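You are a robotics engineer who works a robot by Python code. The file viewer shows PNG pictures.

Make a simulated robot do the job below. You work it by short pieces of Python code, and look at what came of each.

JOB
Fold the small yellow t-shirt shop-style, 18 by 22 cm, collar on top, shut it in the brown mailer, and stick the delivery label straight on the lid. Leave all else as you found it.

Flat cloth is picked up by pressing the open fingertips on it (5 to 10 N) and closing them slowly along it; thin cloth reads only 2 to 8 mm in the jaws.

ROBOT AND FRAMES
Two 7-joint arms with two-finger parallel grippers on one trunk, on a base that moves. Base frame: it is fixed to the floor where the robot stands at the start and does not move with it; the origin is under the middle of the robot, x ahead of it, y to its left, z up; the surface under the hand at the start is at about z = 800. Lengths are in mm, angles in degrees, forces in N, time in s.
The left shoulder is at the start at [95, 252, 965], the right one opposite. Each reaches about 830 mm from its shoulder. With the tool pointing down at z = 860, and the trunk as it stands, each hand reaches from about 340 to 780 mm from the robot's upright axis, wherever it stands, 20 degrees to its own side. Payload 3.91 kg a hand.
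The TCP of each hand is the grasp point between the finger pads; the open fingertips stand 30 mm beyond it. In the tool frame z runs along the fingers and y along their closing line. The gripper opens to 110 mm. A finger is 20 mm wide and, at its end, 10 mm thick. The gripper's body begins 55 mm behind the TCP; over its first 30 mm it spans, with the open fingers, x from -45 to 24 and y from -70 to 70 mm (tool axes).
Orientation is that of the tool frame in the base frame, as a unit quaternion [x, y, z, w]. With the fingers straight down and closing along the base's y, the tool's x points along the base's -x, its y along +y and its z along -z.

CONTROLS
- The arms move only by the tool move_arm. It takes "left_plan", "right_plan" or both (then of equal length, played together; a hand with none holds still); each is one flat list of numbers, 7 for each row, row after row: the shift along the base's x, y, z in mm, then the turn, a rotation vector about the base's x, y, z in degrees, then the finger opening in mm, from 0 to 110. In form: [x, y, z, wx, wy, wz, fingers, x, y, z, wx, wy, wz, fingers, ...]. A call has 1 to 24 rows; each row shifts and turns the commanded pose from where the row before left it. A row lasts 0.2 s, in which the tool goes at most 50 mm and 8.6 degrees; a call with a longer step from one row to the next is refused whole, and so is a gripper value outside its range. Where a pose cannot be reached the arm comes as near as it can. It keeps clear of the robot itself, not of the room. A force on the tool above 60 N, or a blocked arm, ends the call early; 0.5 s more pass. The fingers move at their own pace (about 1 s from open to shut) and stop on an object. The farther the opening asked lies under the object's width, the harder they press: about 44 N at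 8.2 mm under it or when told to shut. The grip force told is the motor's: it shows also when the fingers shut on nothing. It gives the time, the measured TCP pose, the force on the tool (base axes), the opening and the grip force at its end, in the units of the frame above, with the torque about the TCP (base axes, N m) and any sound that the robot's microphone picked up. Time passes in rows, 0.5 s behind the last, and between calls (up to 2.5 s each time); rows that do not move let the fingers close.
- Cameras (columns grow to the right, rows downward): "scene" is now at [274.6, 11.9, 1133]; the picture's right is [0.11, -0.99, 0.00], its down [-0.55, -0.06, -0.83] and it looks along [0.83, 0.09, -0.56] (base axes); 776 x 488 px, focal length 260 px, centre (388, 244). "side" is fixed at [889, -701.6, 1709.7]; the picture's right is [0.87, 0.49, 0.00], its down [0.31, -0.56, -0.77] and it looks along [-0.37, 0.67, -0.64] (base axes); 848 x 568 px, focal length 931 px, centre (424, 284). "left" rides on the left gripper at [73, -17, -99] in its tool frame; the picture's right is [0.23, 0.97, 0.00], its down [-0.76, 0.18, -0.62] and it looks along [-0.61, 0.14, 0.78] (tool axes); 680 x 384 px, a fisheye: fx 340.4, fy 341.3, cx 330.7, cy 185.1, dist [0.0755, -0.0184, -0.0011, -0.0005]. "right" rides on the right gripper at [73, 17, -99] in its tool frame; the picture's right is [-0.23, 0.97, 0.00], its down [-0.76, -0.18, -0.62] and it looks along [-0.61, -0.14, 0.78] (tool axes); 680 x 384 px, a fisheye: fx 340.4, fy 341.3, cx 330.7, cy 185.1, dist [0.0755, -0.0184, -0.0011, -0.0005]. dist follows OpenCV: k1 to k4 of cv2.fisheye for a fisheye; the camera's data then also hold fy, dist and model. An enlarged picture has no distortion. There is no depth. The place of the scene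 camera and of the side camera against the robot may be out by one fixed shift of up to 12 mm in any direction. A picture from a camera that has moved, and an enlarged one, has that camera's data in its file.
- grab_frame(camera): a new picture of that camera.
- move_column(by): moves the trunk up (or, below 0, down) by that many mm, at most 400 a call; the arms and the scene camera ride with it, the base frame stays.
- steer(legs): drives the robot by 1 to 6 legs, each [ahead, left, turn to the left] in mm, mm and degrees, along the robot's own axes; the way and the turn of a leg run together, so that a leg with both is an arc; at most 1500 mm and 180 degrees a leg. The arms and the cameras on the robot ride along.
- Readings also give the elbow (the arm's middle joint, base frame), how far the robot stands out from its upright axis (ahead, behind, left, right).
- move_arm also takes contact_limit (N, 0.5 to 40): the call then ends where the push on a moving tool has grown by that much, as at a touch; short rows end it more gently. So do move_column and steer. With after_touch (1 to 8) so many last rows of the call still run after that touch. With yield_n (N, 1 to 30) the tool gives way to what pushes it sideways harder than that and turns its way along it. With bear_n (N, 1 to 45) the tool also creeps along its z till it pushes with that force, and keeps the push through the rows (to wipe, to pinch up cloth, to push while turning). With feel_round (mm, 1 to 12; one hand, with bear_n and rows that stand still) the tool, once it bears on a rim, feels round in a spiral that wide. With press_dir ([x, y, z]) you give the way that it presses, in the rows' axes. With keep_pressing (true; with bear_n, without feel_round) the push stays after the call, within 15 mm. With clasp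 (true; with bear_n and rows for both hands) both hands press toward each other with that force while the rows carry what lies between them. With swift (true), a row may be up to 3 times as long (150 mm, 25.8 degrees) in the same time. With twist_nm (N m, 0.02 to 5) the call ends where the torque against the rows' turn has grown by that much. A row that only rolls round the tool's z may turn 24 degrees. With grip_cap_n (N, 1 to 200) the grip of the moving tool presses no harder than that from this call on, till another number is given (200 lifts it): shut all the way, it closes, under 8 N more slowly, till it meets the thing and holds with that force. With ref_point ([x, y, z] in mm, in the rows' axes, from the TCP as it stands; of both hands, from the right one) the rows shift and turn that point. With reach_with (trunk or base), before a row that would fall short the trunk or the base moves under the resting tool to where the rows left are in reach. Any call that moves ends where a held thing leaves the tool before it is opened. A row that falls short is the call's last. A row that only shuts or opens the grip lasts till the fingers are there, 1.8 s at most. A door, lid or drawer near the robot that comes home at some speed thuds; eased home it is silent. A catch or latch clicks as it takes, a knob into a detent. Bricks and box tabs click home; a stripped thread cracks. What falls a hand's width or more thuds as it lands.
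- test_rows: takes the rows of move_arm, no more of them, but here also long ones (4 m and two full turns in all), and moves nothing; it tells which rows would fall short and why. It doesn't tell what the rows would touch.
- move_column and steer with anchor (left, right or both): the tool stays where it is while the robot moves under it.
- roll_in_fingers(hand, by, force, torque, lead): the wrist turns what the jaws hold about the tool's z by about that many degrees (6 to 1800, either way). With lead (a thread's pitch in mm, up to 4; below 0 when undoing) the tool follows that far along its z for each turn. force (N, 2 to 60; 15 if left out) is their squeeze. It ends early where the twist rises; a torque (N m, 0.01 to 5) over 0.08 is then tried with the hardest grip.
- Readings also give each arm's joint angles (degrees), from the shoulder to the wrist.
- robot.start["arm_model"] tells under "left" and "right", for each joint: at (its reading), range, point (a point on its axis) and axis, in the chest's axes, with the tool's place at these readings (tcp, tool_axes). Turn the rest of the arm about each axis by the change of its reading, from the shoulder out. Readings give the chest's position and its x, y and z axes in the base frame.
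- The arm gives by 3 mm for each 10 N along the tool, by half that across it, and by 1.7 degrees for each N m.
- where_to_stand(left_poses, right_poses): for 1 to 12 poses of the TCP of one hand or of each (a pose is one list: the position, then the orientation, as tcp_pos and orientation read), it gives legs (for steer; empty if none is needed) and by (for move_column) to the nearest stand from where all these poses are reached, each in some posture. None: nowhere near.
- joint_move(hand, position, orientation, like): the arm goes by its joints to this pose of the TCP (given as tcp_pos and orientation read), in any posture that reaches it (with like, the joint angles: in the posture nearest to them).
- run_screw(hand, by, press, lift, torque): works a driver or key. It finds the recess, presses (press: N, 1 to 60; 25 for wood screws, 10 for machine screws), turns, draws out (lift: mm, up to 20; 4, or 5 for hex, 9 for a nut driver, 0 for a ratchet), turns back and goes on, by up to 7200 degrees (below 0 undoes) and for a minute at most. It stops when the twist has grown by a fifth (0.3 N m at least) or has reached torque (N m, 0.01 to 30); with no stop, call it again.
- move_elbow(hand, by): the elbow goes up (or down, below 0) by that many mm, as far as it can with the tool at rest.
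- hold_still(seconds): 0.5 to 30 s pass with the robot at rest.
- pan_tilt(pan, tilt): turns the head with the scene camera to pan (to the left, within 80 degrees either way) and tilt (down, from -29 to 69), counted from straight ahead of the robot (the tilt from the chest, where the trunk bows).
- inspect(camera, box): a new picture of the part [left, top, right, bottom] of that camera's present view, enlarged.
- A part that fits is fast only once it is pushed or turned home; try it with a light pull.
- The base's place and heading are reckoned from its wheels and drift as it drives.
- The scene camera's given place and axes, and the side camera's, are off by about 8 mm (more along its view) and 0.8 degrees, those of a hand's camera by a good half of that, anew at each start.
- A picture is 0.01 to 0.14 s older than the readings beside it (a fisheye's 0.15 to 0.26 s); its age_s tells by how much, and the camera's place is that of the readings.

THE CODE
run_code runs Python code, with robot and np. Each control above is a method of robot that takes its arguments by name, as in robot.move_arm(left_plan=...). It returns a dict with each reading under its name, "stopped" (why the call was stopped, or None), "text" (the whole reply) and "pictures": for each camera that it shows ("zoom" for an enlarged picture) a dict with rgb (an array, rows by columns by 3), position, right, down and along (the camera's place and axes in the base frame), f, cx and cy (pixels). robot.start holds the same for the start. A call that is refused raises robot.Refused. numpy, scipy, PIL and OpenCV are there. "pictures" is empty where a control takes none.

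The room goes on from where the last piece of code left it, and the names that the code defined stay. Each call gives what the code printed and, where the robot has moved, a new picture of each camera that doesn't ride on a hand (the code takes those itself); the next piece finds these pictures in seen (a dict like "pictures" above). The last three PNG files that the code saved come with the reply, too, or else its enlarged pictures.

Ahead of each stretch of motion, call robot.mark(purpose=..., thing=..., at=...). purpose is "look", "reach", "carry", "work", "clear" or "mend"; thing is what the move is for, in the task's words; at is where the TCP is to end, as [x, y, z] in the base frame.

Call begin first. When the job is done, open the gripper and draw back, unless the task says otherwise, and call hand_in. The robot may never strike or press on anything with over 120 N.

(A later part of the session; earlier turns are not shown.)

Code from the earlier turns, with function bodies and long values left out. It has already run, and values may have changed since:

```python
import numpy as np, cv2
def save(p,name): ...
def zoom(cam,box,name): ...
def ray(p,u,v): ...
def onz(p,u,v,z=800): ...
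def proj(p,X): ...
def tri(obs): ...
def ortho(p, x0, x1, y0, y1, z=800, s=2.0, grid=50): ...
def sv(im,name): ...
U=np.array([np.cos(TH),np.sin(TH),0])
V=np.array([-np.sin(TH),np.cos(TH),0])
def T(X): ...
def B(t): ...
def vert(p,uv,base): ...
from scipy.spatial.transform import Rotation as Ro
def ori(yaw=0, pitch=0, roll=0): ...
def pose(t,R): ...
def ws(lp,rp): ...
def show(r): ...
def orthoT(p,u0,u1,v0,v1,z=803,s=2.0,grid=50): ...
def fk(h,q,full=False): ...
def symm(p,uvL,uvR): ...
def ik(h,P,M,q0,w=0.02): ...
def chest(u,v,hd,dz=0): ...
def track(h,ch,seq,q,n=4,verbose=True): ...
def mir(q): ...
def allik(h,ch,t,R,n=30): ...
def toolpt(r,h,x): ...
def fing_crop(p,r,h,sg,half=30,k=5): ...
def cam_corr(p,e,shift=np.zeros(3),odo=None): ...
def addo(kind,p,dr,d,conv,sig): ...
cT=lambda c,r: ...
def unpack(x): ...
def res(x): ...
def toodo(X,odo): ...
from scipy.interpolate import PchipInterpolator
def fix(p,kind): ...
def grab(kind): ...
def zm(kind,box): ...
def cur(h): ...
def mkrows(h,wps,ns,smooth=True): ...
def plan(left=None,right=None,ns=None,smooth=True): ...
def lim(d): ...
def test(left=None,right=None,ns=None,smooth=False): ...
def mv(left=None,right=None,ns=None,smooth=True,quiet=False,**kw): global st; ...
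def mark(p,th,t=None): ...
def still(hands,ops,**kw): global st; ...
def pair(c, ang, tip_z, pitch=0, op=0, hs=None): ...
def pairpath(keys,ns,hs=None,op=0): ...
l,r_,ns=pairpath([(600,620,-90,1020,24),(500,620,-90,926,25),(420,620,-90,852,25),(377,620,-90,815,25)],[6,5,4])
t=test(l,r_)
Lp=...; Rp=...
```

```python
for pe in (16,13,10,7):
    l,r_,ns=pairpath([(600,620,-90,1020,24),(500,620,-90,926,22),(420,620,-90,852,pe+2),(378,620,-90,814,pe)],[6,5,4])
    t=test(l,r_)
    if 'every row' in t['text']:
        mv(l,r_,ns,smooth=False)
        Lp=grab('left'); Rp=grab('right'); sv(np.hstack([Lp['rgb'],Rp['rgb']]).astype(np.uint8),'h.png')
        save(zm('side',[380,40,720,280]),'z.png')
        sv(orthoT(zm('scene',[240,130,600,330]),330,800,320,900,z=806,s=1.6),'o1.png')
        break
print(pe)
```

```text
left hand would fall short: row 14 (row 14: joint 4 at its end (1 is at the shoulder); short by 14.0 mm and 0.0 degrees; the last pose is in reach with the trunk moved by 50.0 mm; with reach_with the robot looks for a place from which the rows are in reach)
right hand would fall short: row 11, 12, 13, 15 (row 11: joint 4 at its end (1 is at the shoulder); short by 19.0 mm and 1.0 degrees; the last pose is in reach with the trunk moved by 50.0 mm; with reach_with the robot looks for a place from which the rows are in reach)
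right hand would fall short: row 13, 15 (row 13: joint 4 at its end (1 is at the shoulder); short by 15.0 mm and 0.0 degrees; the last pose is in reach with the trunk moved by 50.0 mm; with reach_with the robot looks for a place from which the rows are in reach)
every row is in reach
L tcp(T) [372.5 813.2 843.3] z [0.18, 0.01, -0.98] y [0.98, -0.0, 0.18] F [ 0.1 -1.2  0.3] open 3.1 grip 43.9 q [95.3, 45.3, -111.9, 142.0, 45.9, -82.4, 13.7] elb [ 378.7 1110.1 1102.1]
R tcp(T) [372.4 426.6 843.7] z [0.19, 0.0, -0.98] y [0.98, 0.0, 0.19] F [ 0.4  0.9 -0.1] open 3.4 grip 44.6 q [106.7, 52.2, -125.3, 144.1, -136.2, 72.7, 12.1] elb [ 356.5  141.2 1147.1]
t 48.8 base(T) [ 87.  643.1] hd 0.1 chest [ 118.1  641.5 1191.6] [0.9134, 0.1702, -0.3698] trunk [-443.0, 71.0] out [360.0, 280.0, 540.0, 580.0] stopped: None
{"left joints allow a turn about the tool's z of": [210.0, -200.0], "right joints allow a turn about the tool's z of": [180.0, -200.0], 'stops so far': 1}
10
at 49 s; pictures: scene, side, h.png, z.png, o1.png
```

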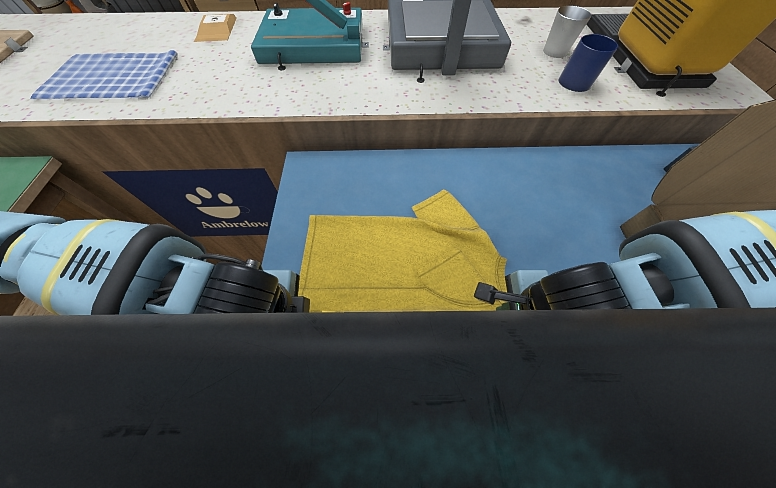

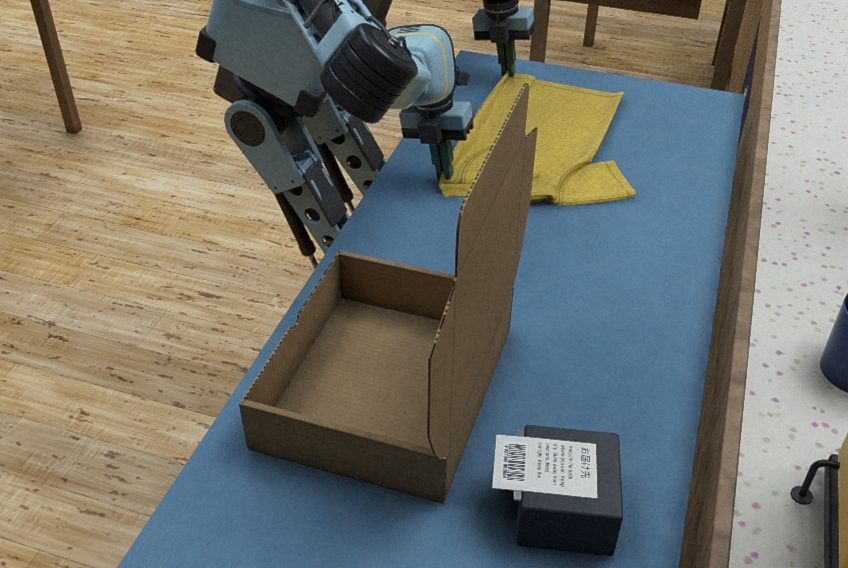

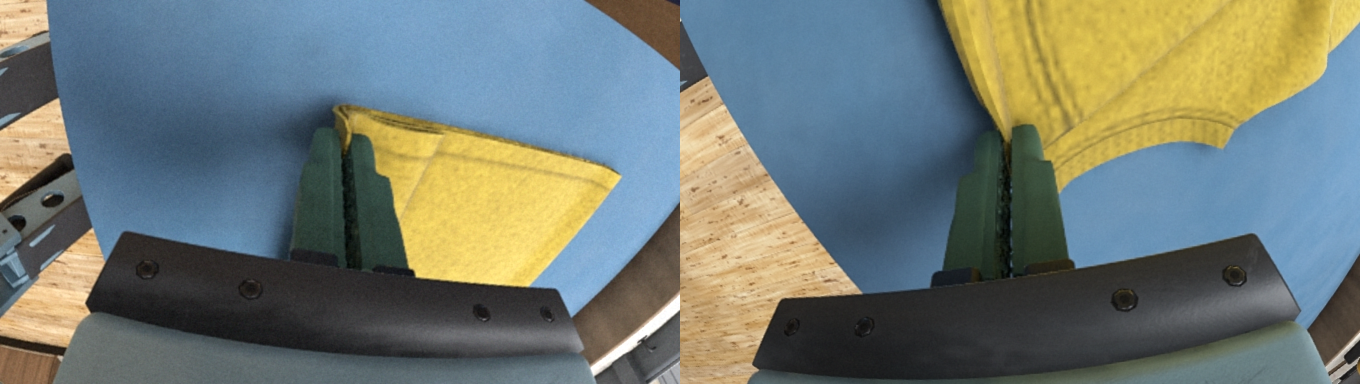

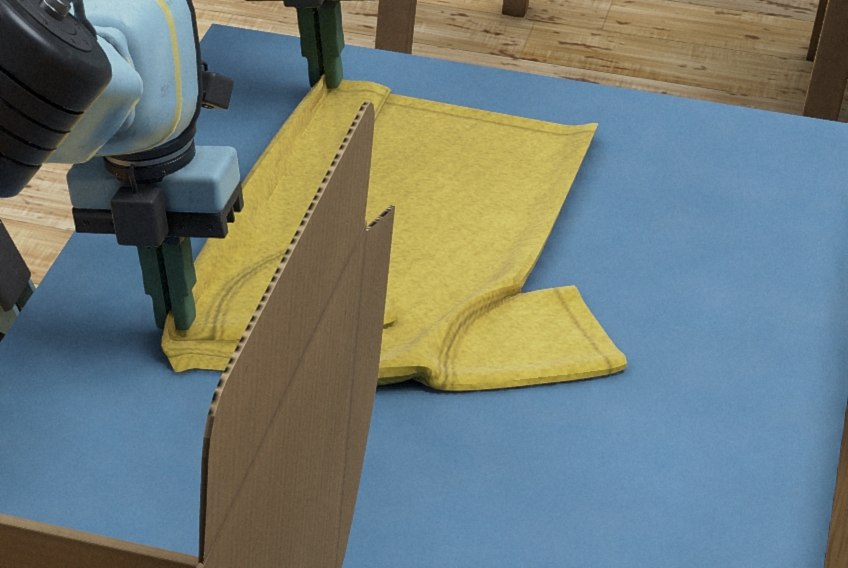

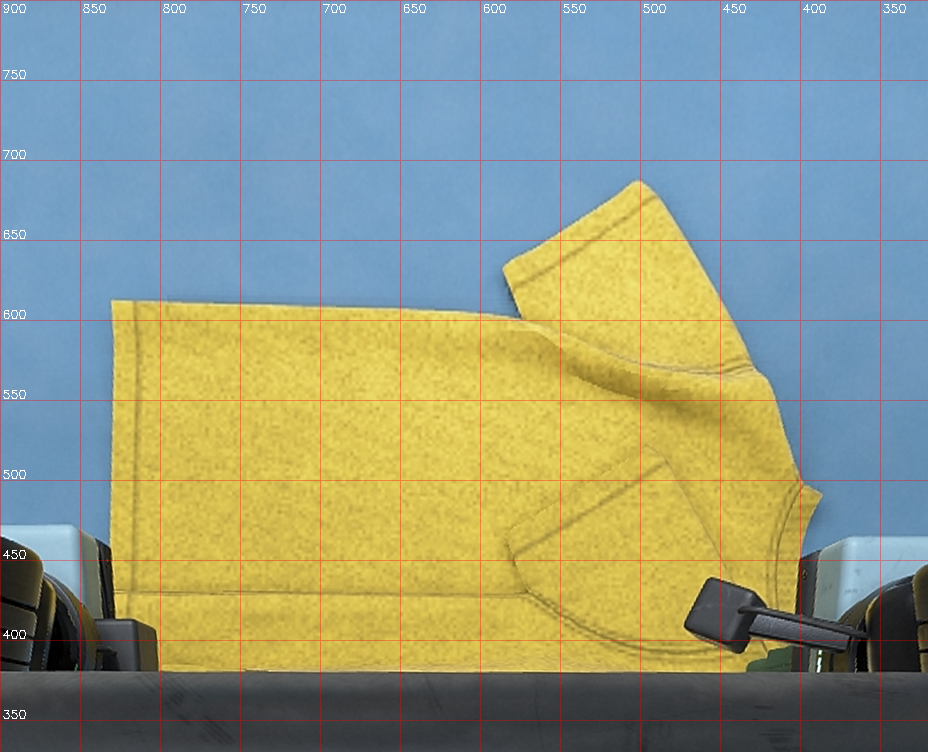

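```python
mark('clear','yellow t-shirt')
pl,Rl,_=cur('left'); pr,Rr,_=cur('right')
still(['left','right'],[12,20,20])
mv(left=[(pl+[2,2,22],ori(-90,6),22),(pl+[25,3,60],ori(-90,0),26)],right=[(pr+[2,-2,22],ori(-90,6),22),(pr+[25,0,60],ori(-90,0),26)],ns=[2,2],quiet=True)
mark('reach','yellow t-shirt: second side',[590,813,834])
mv(left=[([585,813,905],ori(-90),32)],right=[([650,503,905],ori(-90),32)],ns=[7])
Lp=grab('left'); Rp=grab('right')
sv(orthoT(Lp,330,680,640,900,z=806,s=2.4),'o1.png'); sv(orthoT(Rp,330,740,330,640,z=806,s=2.2),'o2.png')
save(zm('side',[380,40,720,280]),'z.png')
```

```text
L tcp(T) [372.6 814.  843.5] z [0.18, 0.01, -0.98] y [0.98, -0.0, 0.18] F [-0.1 -0.2  0. ] open 20.1 grip 0.1 q [95.3, 45.4, -111.9, 142.0, 45.9, -82.4, 13.6] elb [ 377.4 1110.2 1102. ]
R tcp(T) [372.6 426.6 843.7] z [0.18, 0.0, -0.98] y [0.98, 0.0, 0.18] F [ 0.3 -0.2 -0.1] open 20.4 grip 0.0 q [106.8, 52.2, -125.1, 143.8, -135.3, 72.4, 11.6] elb [ 356.3  141.4 1148. ]
t 54.6 base(T) [ 87.  643.1] hd 0.1 chest [ 118.1  641.5 1191.6] [0.9134, 0.1702, -0.3698] trunk [-443.0, 71.0] out [360.0, 280.0, 550.0, 580.0] stopped: None
{'left_mean force': [-0.1, -0.16, 0.04], 'right_mean force': [0.29, -0.08, -0.17], "left joints allow a turn about the tool's z of": [210.0, -200.0], "right joints allow a turn about the tool's z of": [180.0, -200.0], 'stops so far': 1}
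L tcp(T) [584.3 812.9 905.1] z [-0.01, -0.0, -1.0] y [1.0, -0.0, -0.01] F [-0.  -0.2  0. ] open 33.1 grip 0.1 q [107.9, 36.3, -100.3, 98.1, 85.5, -78.2, -27.4] elb [ 422.3 1066.3 1161.1]
R tcp(T) [649.8 502.9 905.3] z [0.0, 0.0, -1.0] y [1.0, -0.0, 0.0] F [ 0.1 -0.2 -0.2] open 30.4 grip 0.1 q [112.4, 23.6, -107.3, 78.3, -85.6, 73.4, -36.0] elb [ 452.3  281.8 1179.9]
t 57.8 base(T) [ 86.9 643.1] hd 0.1 chest [ 117.2  641.5 1192.2] [0.9143, 0.1703, -0.3676] trunk [-443.0, 71.0] out [620.0, 280.0, 500.0, 440.0] stopped: None
{"left joints allow a turn about the tool's z of": [140.0, -200.0], "right joints allow a turn about the tool's z of": [210.0, -130.0], 'stops so far': 1}
at 58 s; pictures: scene, side, o1.png, o2.png, z.png
```

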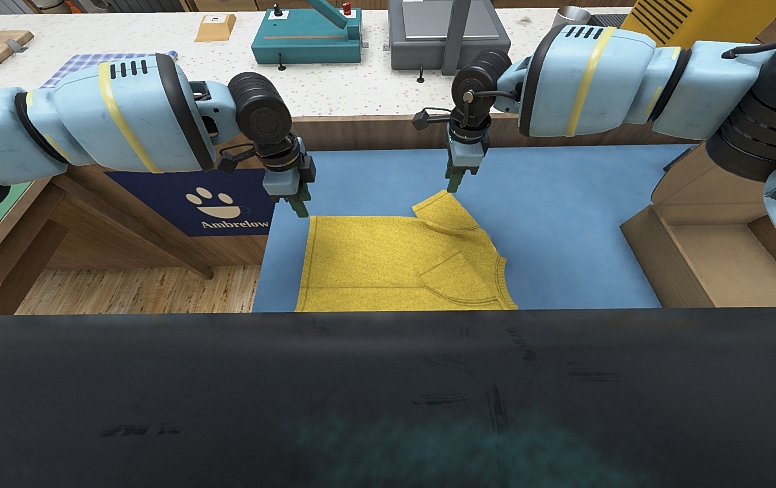

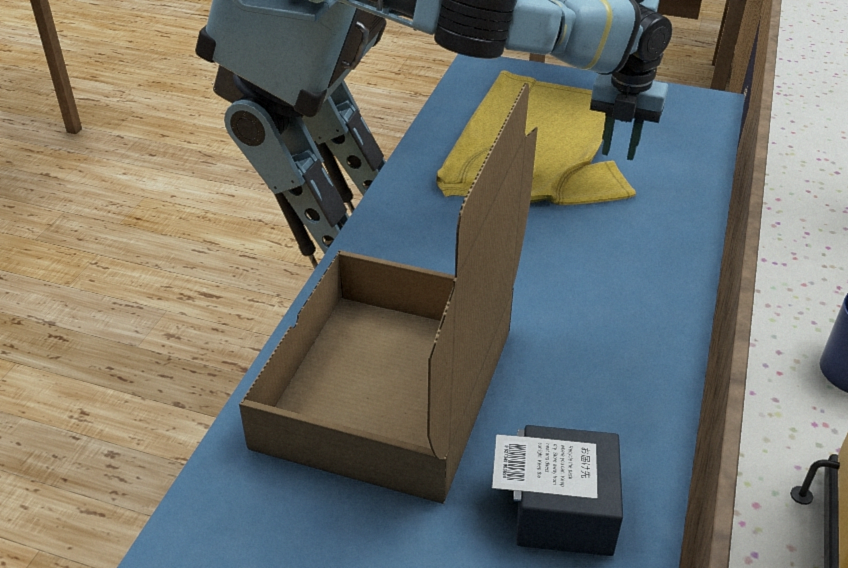

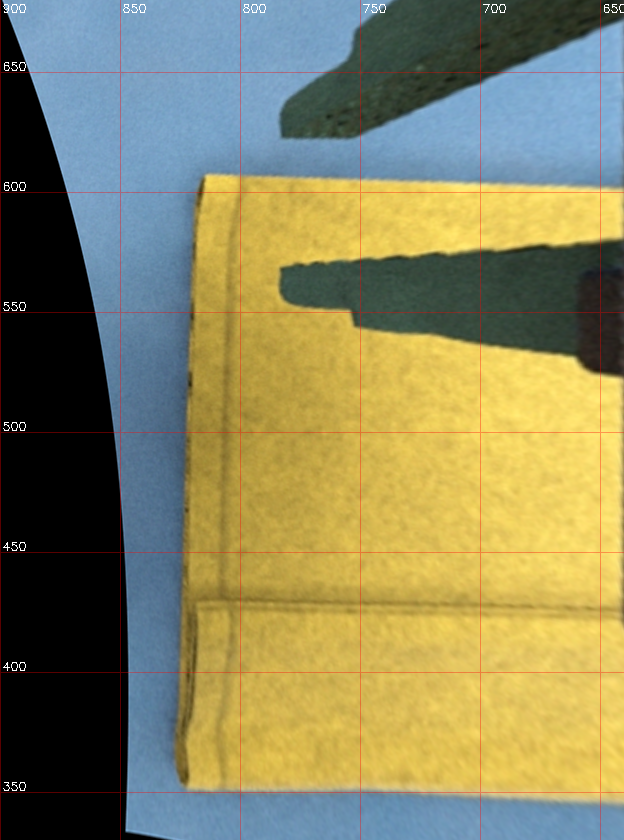

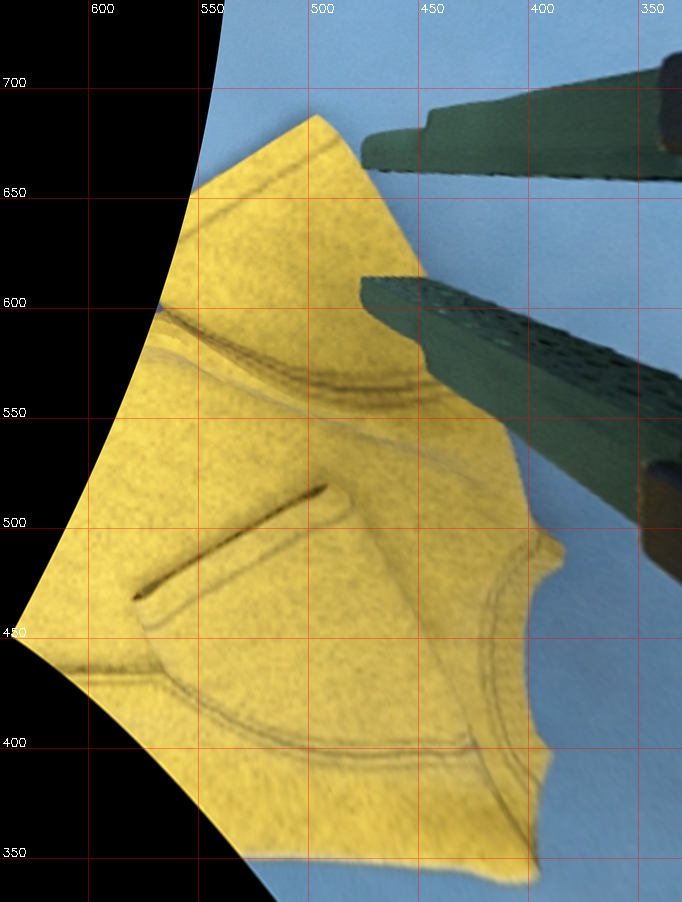

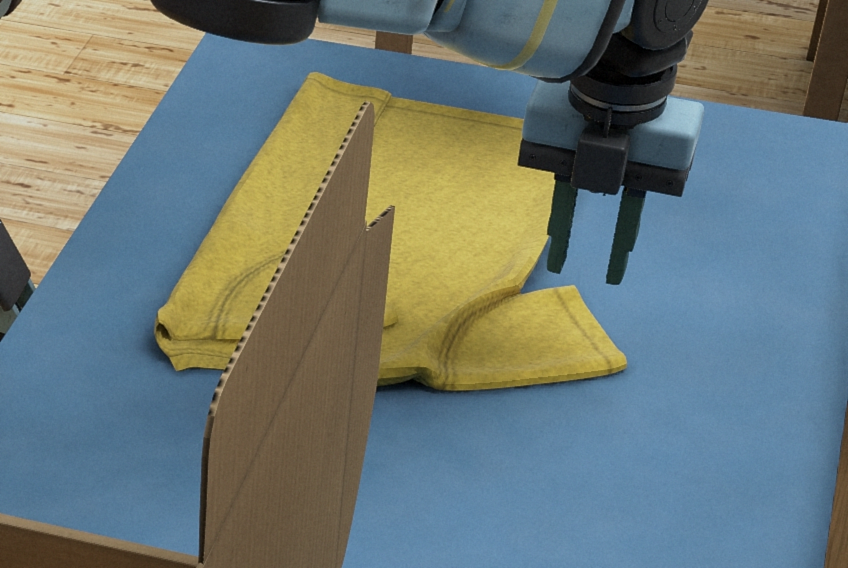

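```python
zs=zm('scene',[280,170,540,320]); sv(orthoT(zs,370,720,360,860,z=806,s=2),'o1.png')
def uvT(p,u,v,z=806): return (p,*proj(p,B([u,v,z])))
X,e=tri([uvT(zs,612,830),uvT(Lp,607,815)]); print(T(X),e)
X,e=tri([uvT(zs,688,500),uvT(Rp,688,496)]); print(T(X),e)
save(zm('left',[300,20,480,160]),'z.png')
```

```text
[601.4 823.  823.7] [1.8, 1.8]
[687.4 498.7 807.7] [1.8, 1.8]
at 58 s; pictures: o1.png, z.png
```

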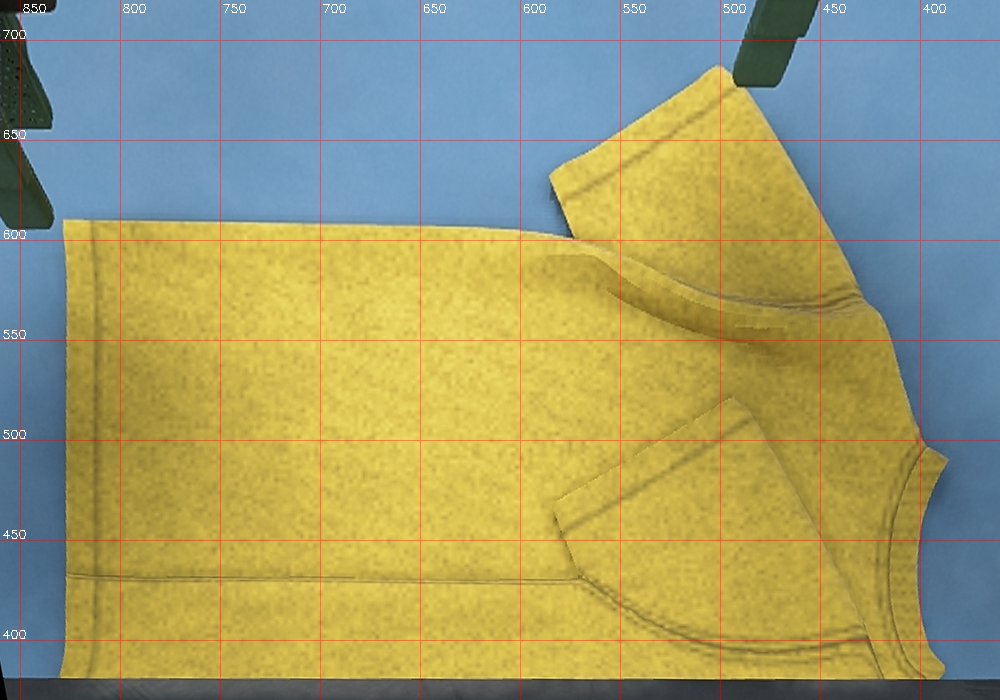

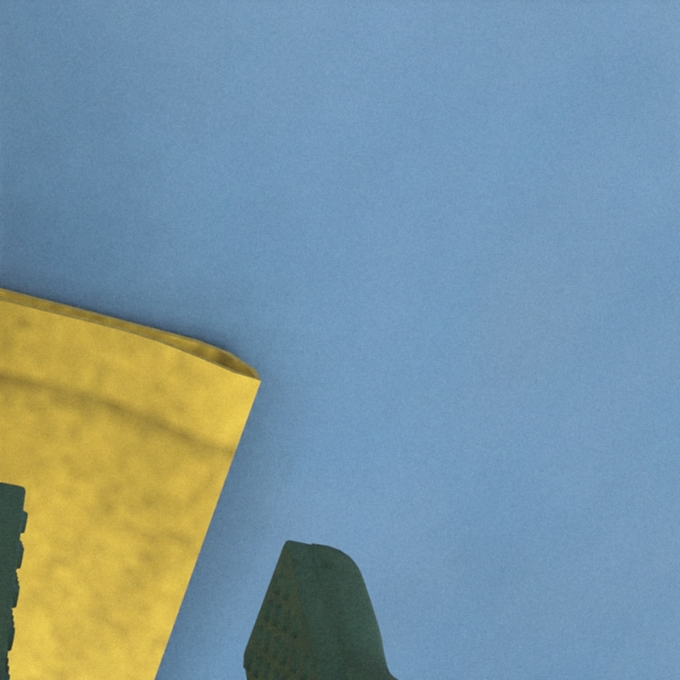

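```python
mv(left=[([583,809,865],ori(-90),32),([583,809,838],None,32)],right=[([657,501,865],ori(-90),32),([657,501,839],None,32)],ns=[3,3],quiet=True)
still(['left','right'],[32]*4+[28,24,20,16,12,8,4,0,0],bear_n=8)
Lp=grab('left'); Rp=grab('right'); sv(np.hstack([Lp['rgb'],Rp['rgb']]).astype(np.uint8),'h.png')
save(zm('side',[420,40,720,240]),'z.png'); sv(orthoT(zm('scene',[280,170,540,320]),370,720,360,860,z=806,s=2),'o1.png')
```

```text
L tcp(T) [583.6 808.8 835.1] z [0.0, -0.0, -1.0] y [1.0, 0.0, 0.0] F [-1.6 -0.9 10. ] open 2.9 grip 44.5 q [101.7, 33.9, -103.5, 93.9, 79.9, -71.4, -27.1] elb [ 425.3 1054.5 1126. ]
R tcp(T) [658.1 501.  836.7] z [0.0, 0.0, -1.0] y [1.0, 0.0, 0.0] F [-0.2 -0.1  6.4] open 2.1 grip 12.6 q [105.3, 20.7, -108.5, 71.0, -89.0, 68.1, -39.3] elb [ 454.3  297.7 1139.3]
t 67.6 base(T) [ 87.  643.1] hd 0.1 chest [ 117.   641.5 1191.4] [0.9137, 0.1703, -0.3689] trunk [-443.0, 71.0] out [620.0, 280.0, 490.0, 420.0] stopped: None
{'left_mean force': [-0.69, -0.57, 7.65], 'right_mean force': [0.16, -0.33, 7.69], "left joints allow a turn about the tool's z of": [140.0, -200.0], "right joints allow a turn about the tool's z of": [210.0, -130.0], 'stops so far': 1}
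at 68 s; pictures: scene, side, h.png, z.png, o1.png
```

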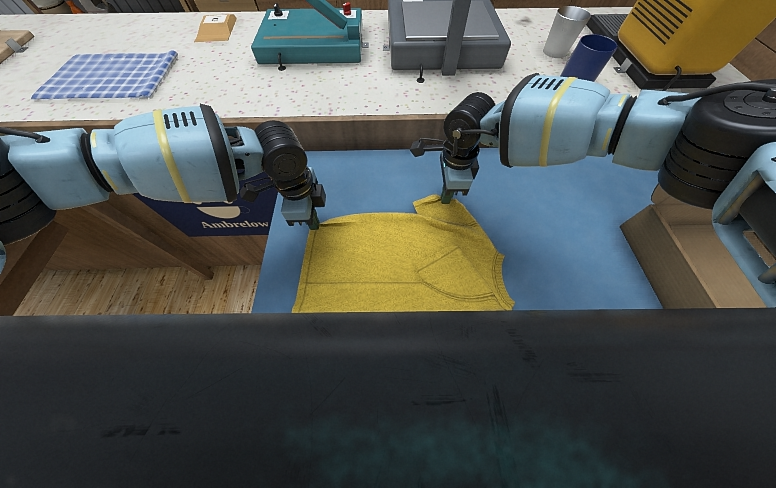

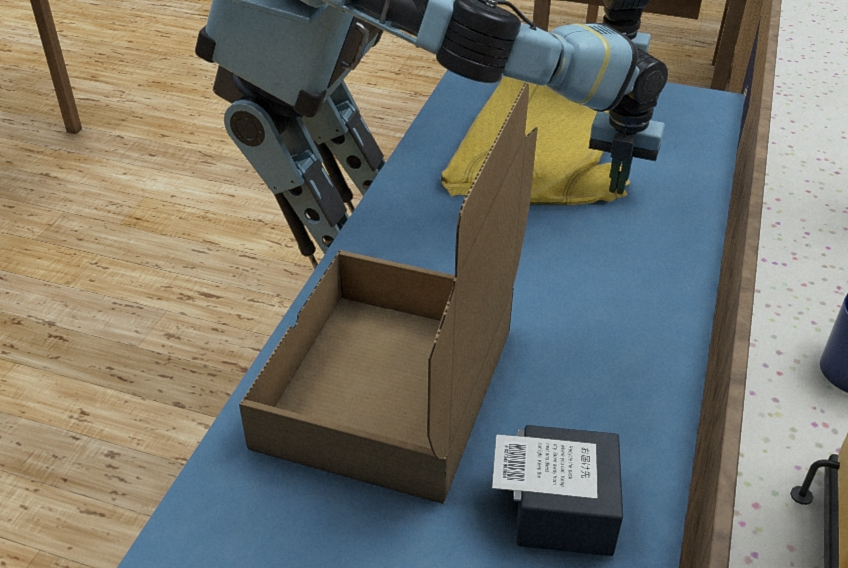

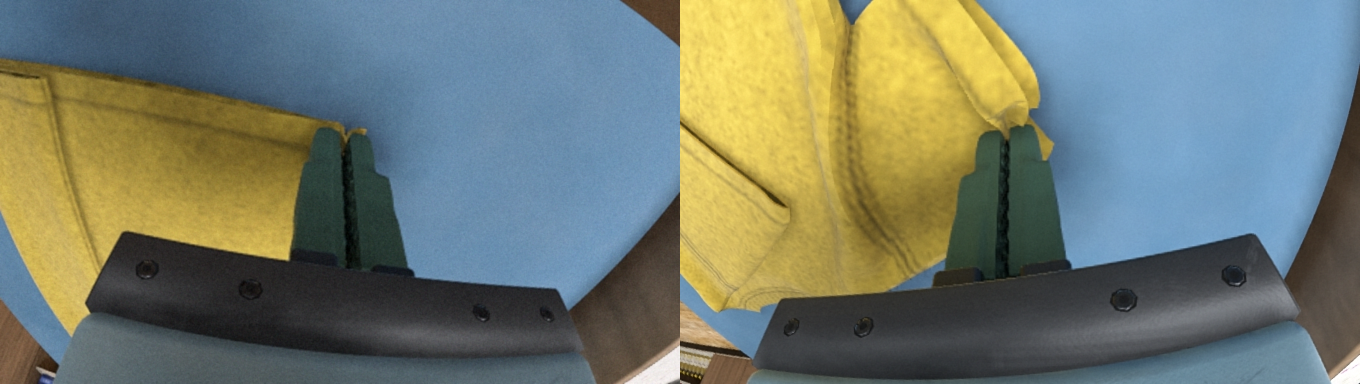

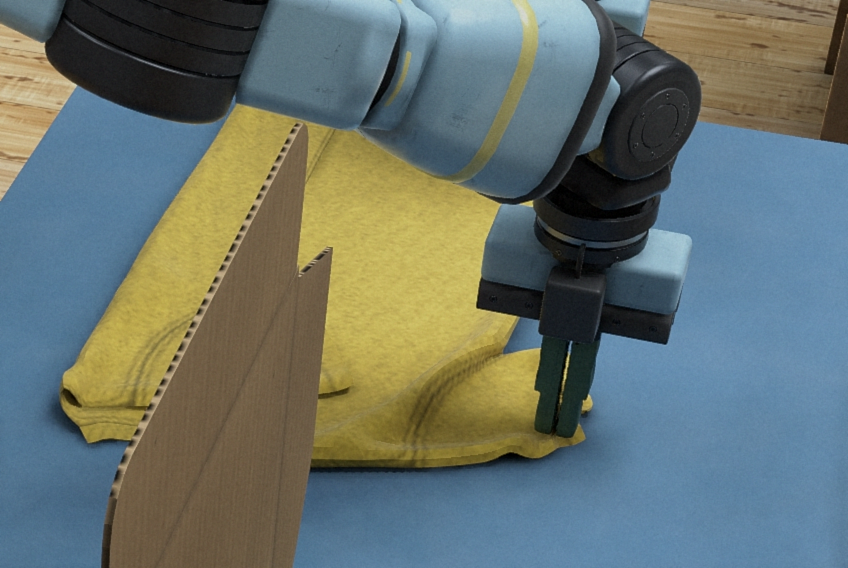

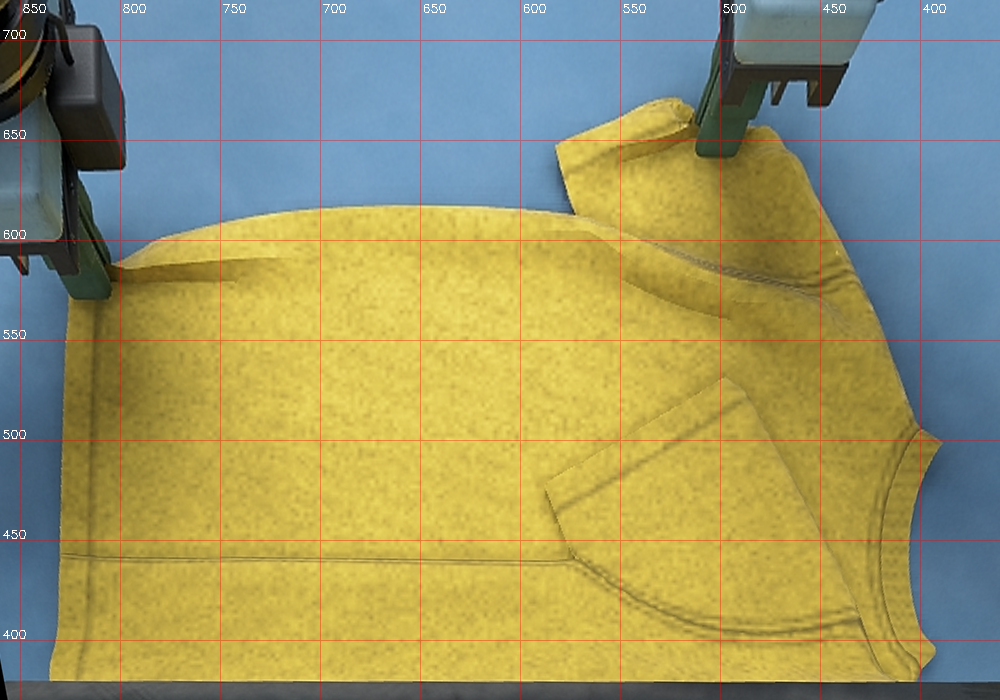

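```python
def tipw(tip,R,op=0): return (np.array(tip,float)-30*T(R.apply([0,0,1])),R,op)
mark('work','yellow t-shirt: fold second side',[495,809,845])
keysL=[(583.5,809,805,0),(580,809,822,3),(563,809,838,12),(545,809,843,22),(524,809,834,33),(512,809,821,38)]
keysR=[(658,501,806.5,0),(650,501,848,2),(603,501,905,9),(545,501,928,16),(468,501,885,22),(423,501,828,25)]
def path(keys,ns,yaw,op=0):
    k=np.r_[0,np.cumsum(ns)]; K=PchipInterpolator(k,np.array(keys,float))(np.arange(1,k[-1]+1))
    return [tipw(a[:3],ori(yaw,0,0) if a[3]==0 else Ro.from_rotvec(-V*np.radians(a[3]))*ori(yaw),op) for a in K]
ns=[3,4,4,5,5]
l=path(keysL,ns,-90); r_=path(keysR,ns,-90); print(T(l[-1][1].apply([0,0,1])))
t=test(l,r_)
if 'every row' in t['text']:
    mv(l,r_,[1]*len(l),smooth=False)
    Lp=grab('left'); Rp=grab('right'); sv(np.hstack([Lp['rgb'],Rp['rgb']]).astype(np.uint8),'h.png')
    save(zm('side',[420,40,720,240]),'z.png'); sv(orthoT(zm('scene',[280,170,540,320]),370,720,360,860,z=810,s=2),'o1.png')
```

```text
[ 0.6  0.  -0.8]
every row is in reach
L tcp(T) [493.6 809.  840.3] z [0.62, 0.0, -0.79] y [0.79, 0.0, 0.62] F [-0.2 -0.4  0.5] open 2.5 grip 43.9 q [94.0, 42.9, -113.6, 131.2, 17.2, -81.2, 15.4] elb [ 384.8 1098.6 1093. ]
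R tcp(T) [409.9 500.4 850.8] z [0.42, -0.01, -0.91] y [0.91, -0.0, 0.42] F [ 0.4 -0.1  0. ] open 1.9 grip 12.5 q [105.1, 32.8, -123.1, 140.0, -145.3, 83.5, 29.0] elb [ 424.8  229.1 1134.2]
t 72.4 base(T) [ 87.  643.1] hd 0.1 chest [ 118.   641.6 1191.7] [0.9135, 0.1702, -0.3696] trunk [-443.0, 71.0] out [430.0, 280.0, 540.0, 490.0] stopped: None
{"left joints allow a turn about the tool's z of": [220.0, -250.0], "right joints allow a turn about the tool's z of": [190.0, -220.0], 'stops so far': 1}
at 74 s; pictures: scene, side, h.png, z.png, o1.png
```

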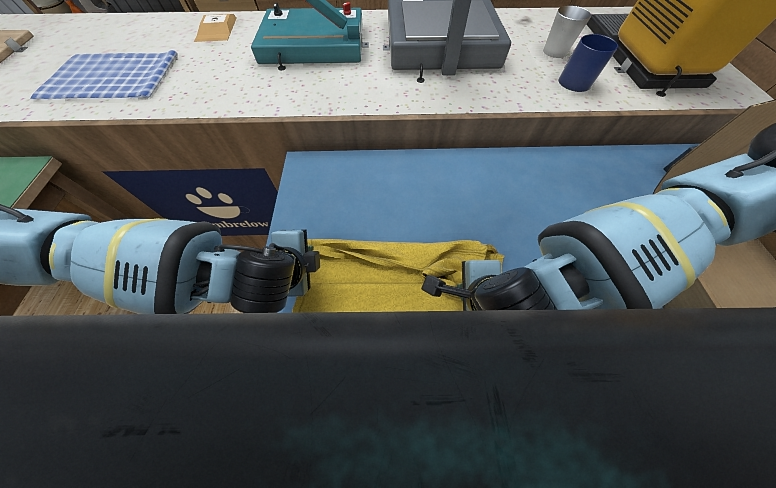

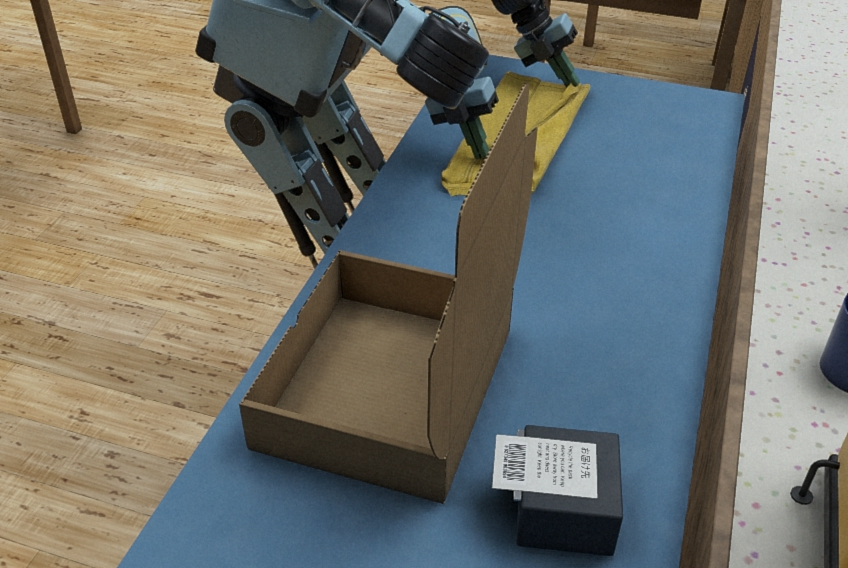

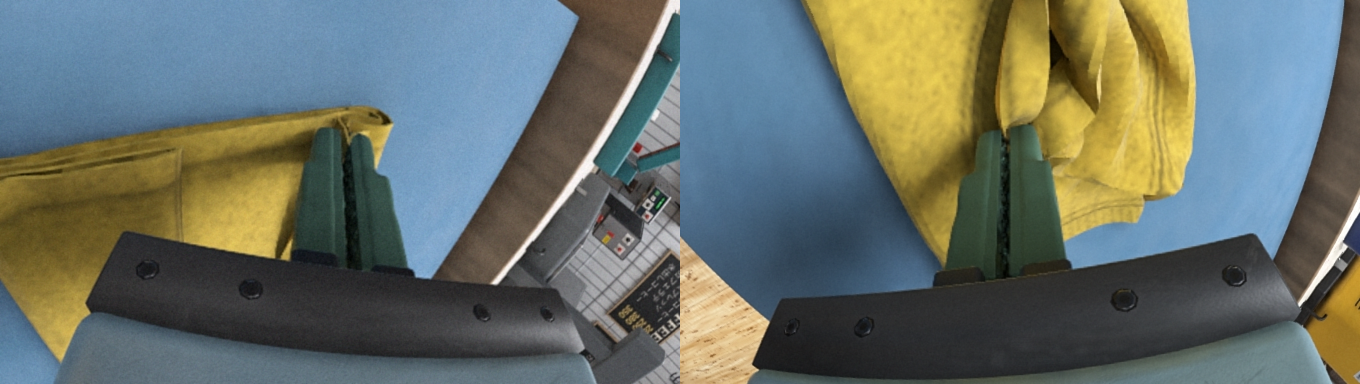

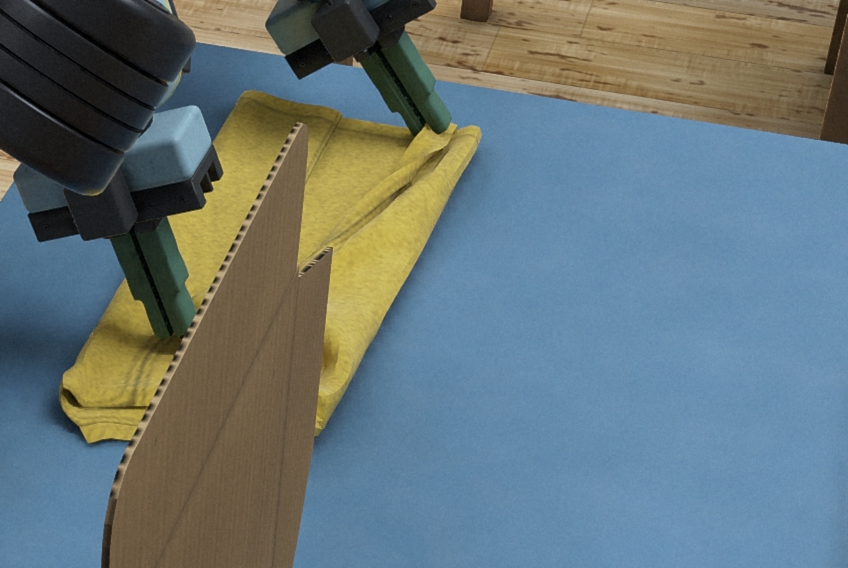

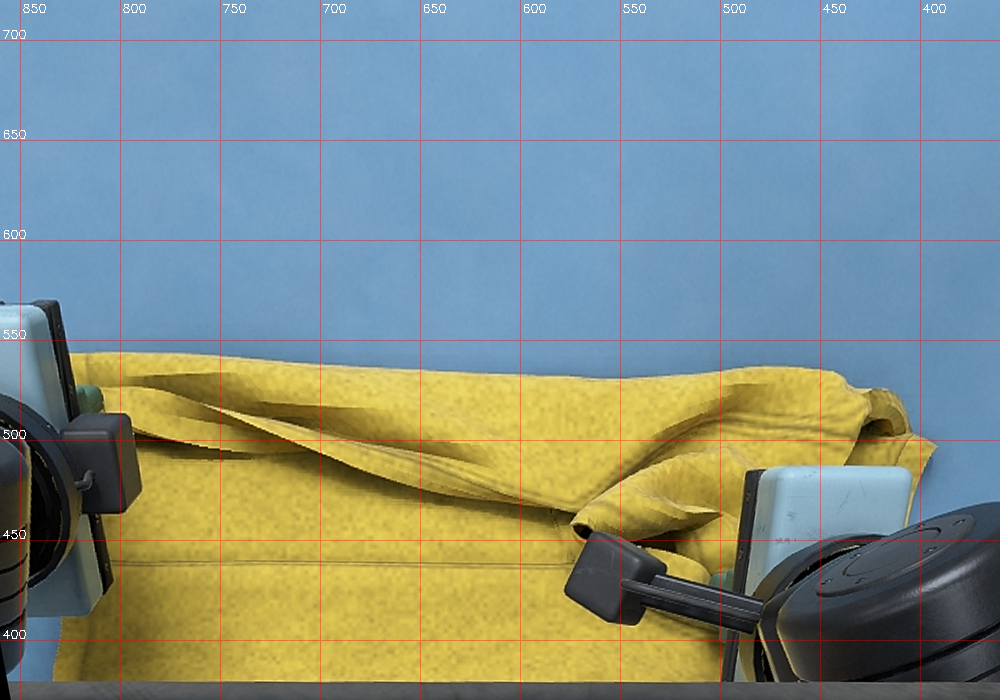

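```python
mark('clear','yellow t-shirt')
pl,Rl,_=cur('left'); pr,Rr,_=cur('right')
mv(left=[(pl+[0,0,2],Rl,14),(pl+[-3,0,8],Rl,28),(pl+[-28,0,34],ori(-90,32),32),(pl+[-35,0,85],ori(-90,15),32)],right=[(pr+[0,0,1],Rr,14),(pr+[0,0,5],Rr,28),(pr+[-8,0,34],ori(-90,15),32),(pr+[25,10,80],ori(-90,5),32)],ns=[2,2,3,3])
Lp=grab('left'); Rp=grab('right'); sv(np.hstack([Lp['rgb'],Rp['rgb']]).astype(np.uint8),'h.png')
save(zm('side',[420,40,720,240]),'z.png'); sv(orthoT(zm('scene',[280,170,540,320]),370,620,360,860,z=810,s=2),'o1.png')
```

```text
Traceback (most recent call last):
  File "code31", line 4, in <module>
    mv(left=[(pl+[0,0,2],Rl,14),(pl+[-3,0,8],Rl,28),(pl+[-28,0,34],ori(-90,32),32),(pl+[-35,0,85],ori(-90,15),32)],right=[(pr+[0,0,1],Rr,14),(pr+[0,0,5],Rr,28),(pr+[-8,0,34],ori(-90,15),32),(pr+[25,10,80],ori(-90,5),32)],ns=[2,2,3,3])
    ~~^^^^^^^^^^^^^^^^^^^^^^^^^^^^^^^^^^^^^^^^^^^^^^^^^^^^^^^^^^^^^^^^^^^^^^^^^^^^^^^^^^^^^^^^^^^^^^^^^^^^^^^^^^^^^^^^^^^^^^^^^^^^^^^^^^^^^^^^^^^^^^^^^^^^^^^^^^^^^^^^^^^^^^^^^^^^^^^^^^^^^^^^^^^^^^^^^^^^^^^^^^^^^^^^^^^^^^^^^^^^^^^^^^^^
  File "code17", line 34, in mv
    assert all(a<=50 and b<=(24 if kw.get('roll') else 8.6) for a,b,c in l.values()),l
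           ~~~^^^^^^^^^^^^^^^^^^^^^^^^^^^^^^^^^^^^^^^^^^^^^^^^^^^^^^^^^^^^^^^^^^^^^^
AssertionError: {'left_plan': (np.float64(20.1), np.float64(16.5), 10), 'right_plan': (np.float64(24.4), np.float64(9.5), 10)}
at 74 s; pictures: none, as the robot has not moved
```

```python
def lean(yaw,a=0,b=0):
    # a: fingers point away from the robot (+u); b: fingers point to the left (+v)
    return Ro.from_rotvec(U*np.radians(b))*Ro.from_rotvec(-V*np.radians(a))*ori(yaw)
mv(left=[(pl+[0,0,2],Rl,14),(pl+[-3,0,8],Rl,28),(pl+[-28,0,34],lean(-90,32),32),(pl+[-35,0,85],lean(-90,15),32)],right=[(pr+[0,0,1],Rr,14),(pr+[0,0,5],Rr,28),(pr+[-8,0,34],lean(-90,15),32),(pr+[25,10,80],lean(-90,5),32)],ns=[2,2,3,3])
Lp=grab('left'); Rp=grab('right'); sv(np.hstack([Lp['rgb'],Rp['rgb']]).astype(np.uint8),'h.png')
save(zm('side',[420,40,720,240]),'z.png'); sv(orthoT(zm('scene',[280,170,540,320]),370,620,360,860,z=810,s=2),'o1.png')
```

```text
L tcp(T) [457.9 808.6 925.6] z [0.26, 0.0, -0.97] y [0.97, -0.01, 0.26] F [-0.1 -0.3 -0.3] open 31.0 grip 0.1 q [107.9, 46.1, -102.7, 136.5, 61.7, -82.2, 3.5] elb [ 388.4 1112.3 1162.1]
R tcp(T) [435.3 510.7 930.8] z [0.09, 0.0, -1.0] y [1.0, 0.0, 0.09] F [ 0.1 -0.2  0. ] open 31.0 grip 0.0 q [118.2, 36.4, -110.3, 132.5, -102.7, 74.8, 7.3] elb [ 419.1  213.8 1207.1]
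t 76.3 base(T) [ 87.  643.1] hd 0.1 chest [ 117.9  641.5 1192.2] [0.9139, 0.1703, -0.3686] trunk [-443.0, 71.0] out [410.0, 280.0, 540.0, 500.0] stopped: None
{"left joints allow a turn about the tool's z of": [190.0, -190.0], "right joints allow a turn about the tool's z of": [170.0, -180.0], 'stops so far': 1}
at 76 s; pictures: scene, side, h.png, z.png, o1.png
```

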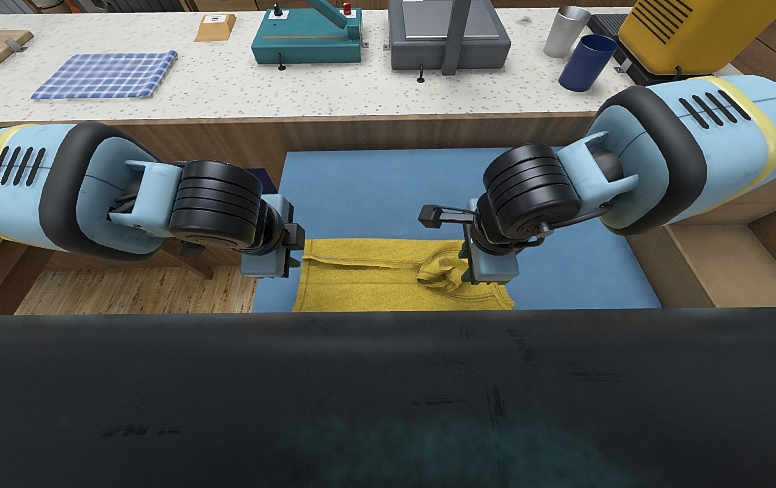

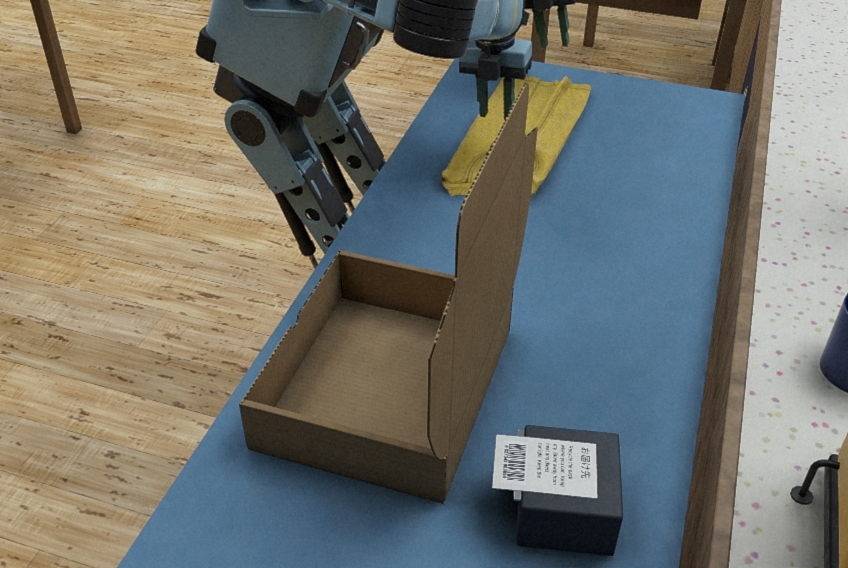

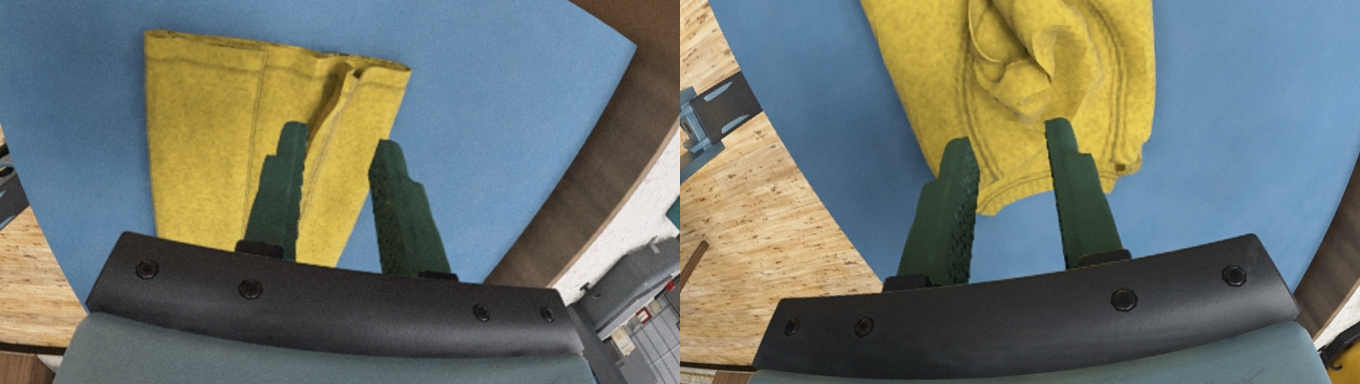

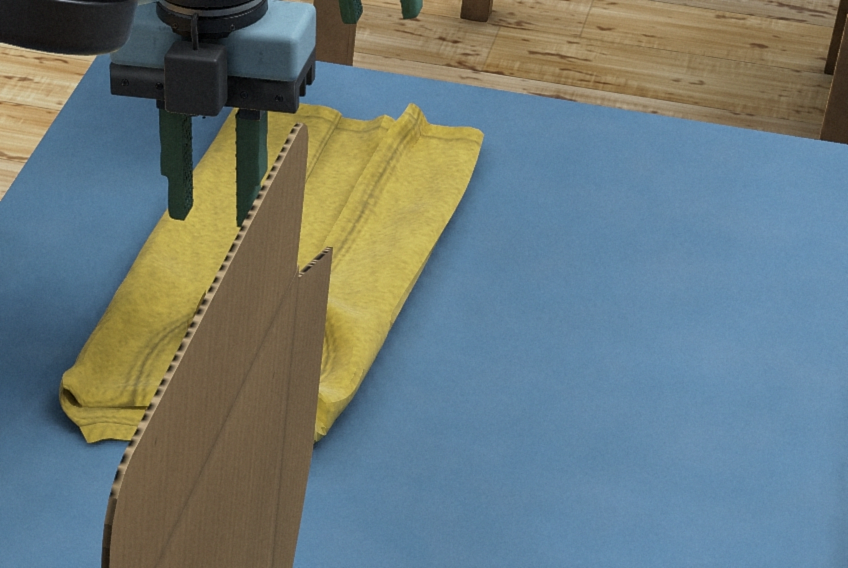

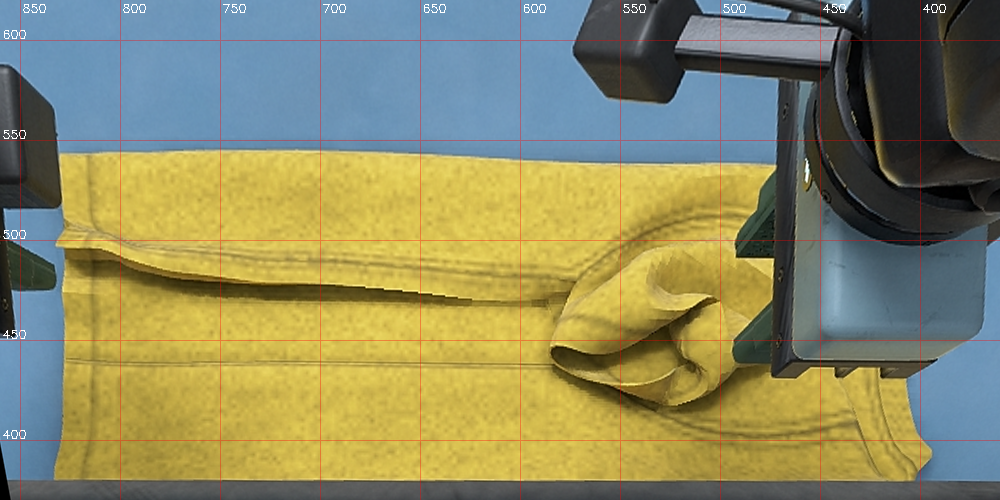

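```python
a=zm('right',[240,0,480,230]); save(a,'a.png')
b=zm('scene',[400,230,500,310]); save(b,'b.png')
sv(np.vstack([orthoT(Lp,330,580,560,860,z=810,s=2.4),orthoT(Rp,330,580,330,630,z=810,s=2.4)]),'o2.png')
```

```text
at 76 s; pictures: a.png, b.png, o2.png
```

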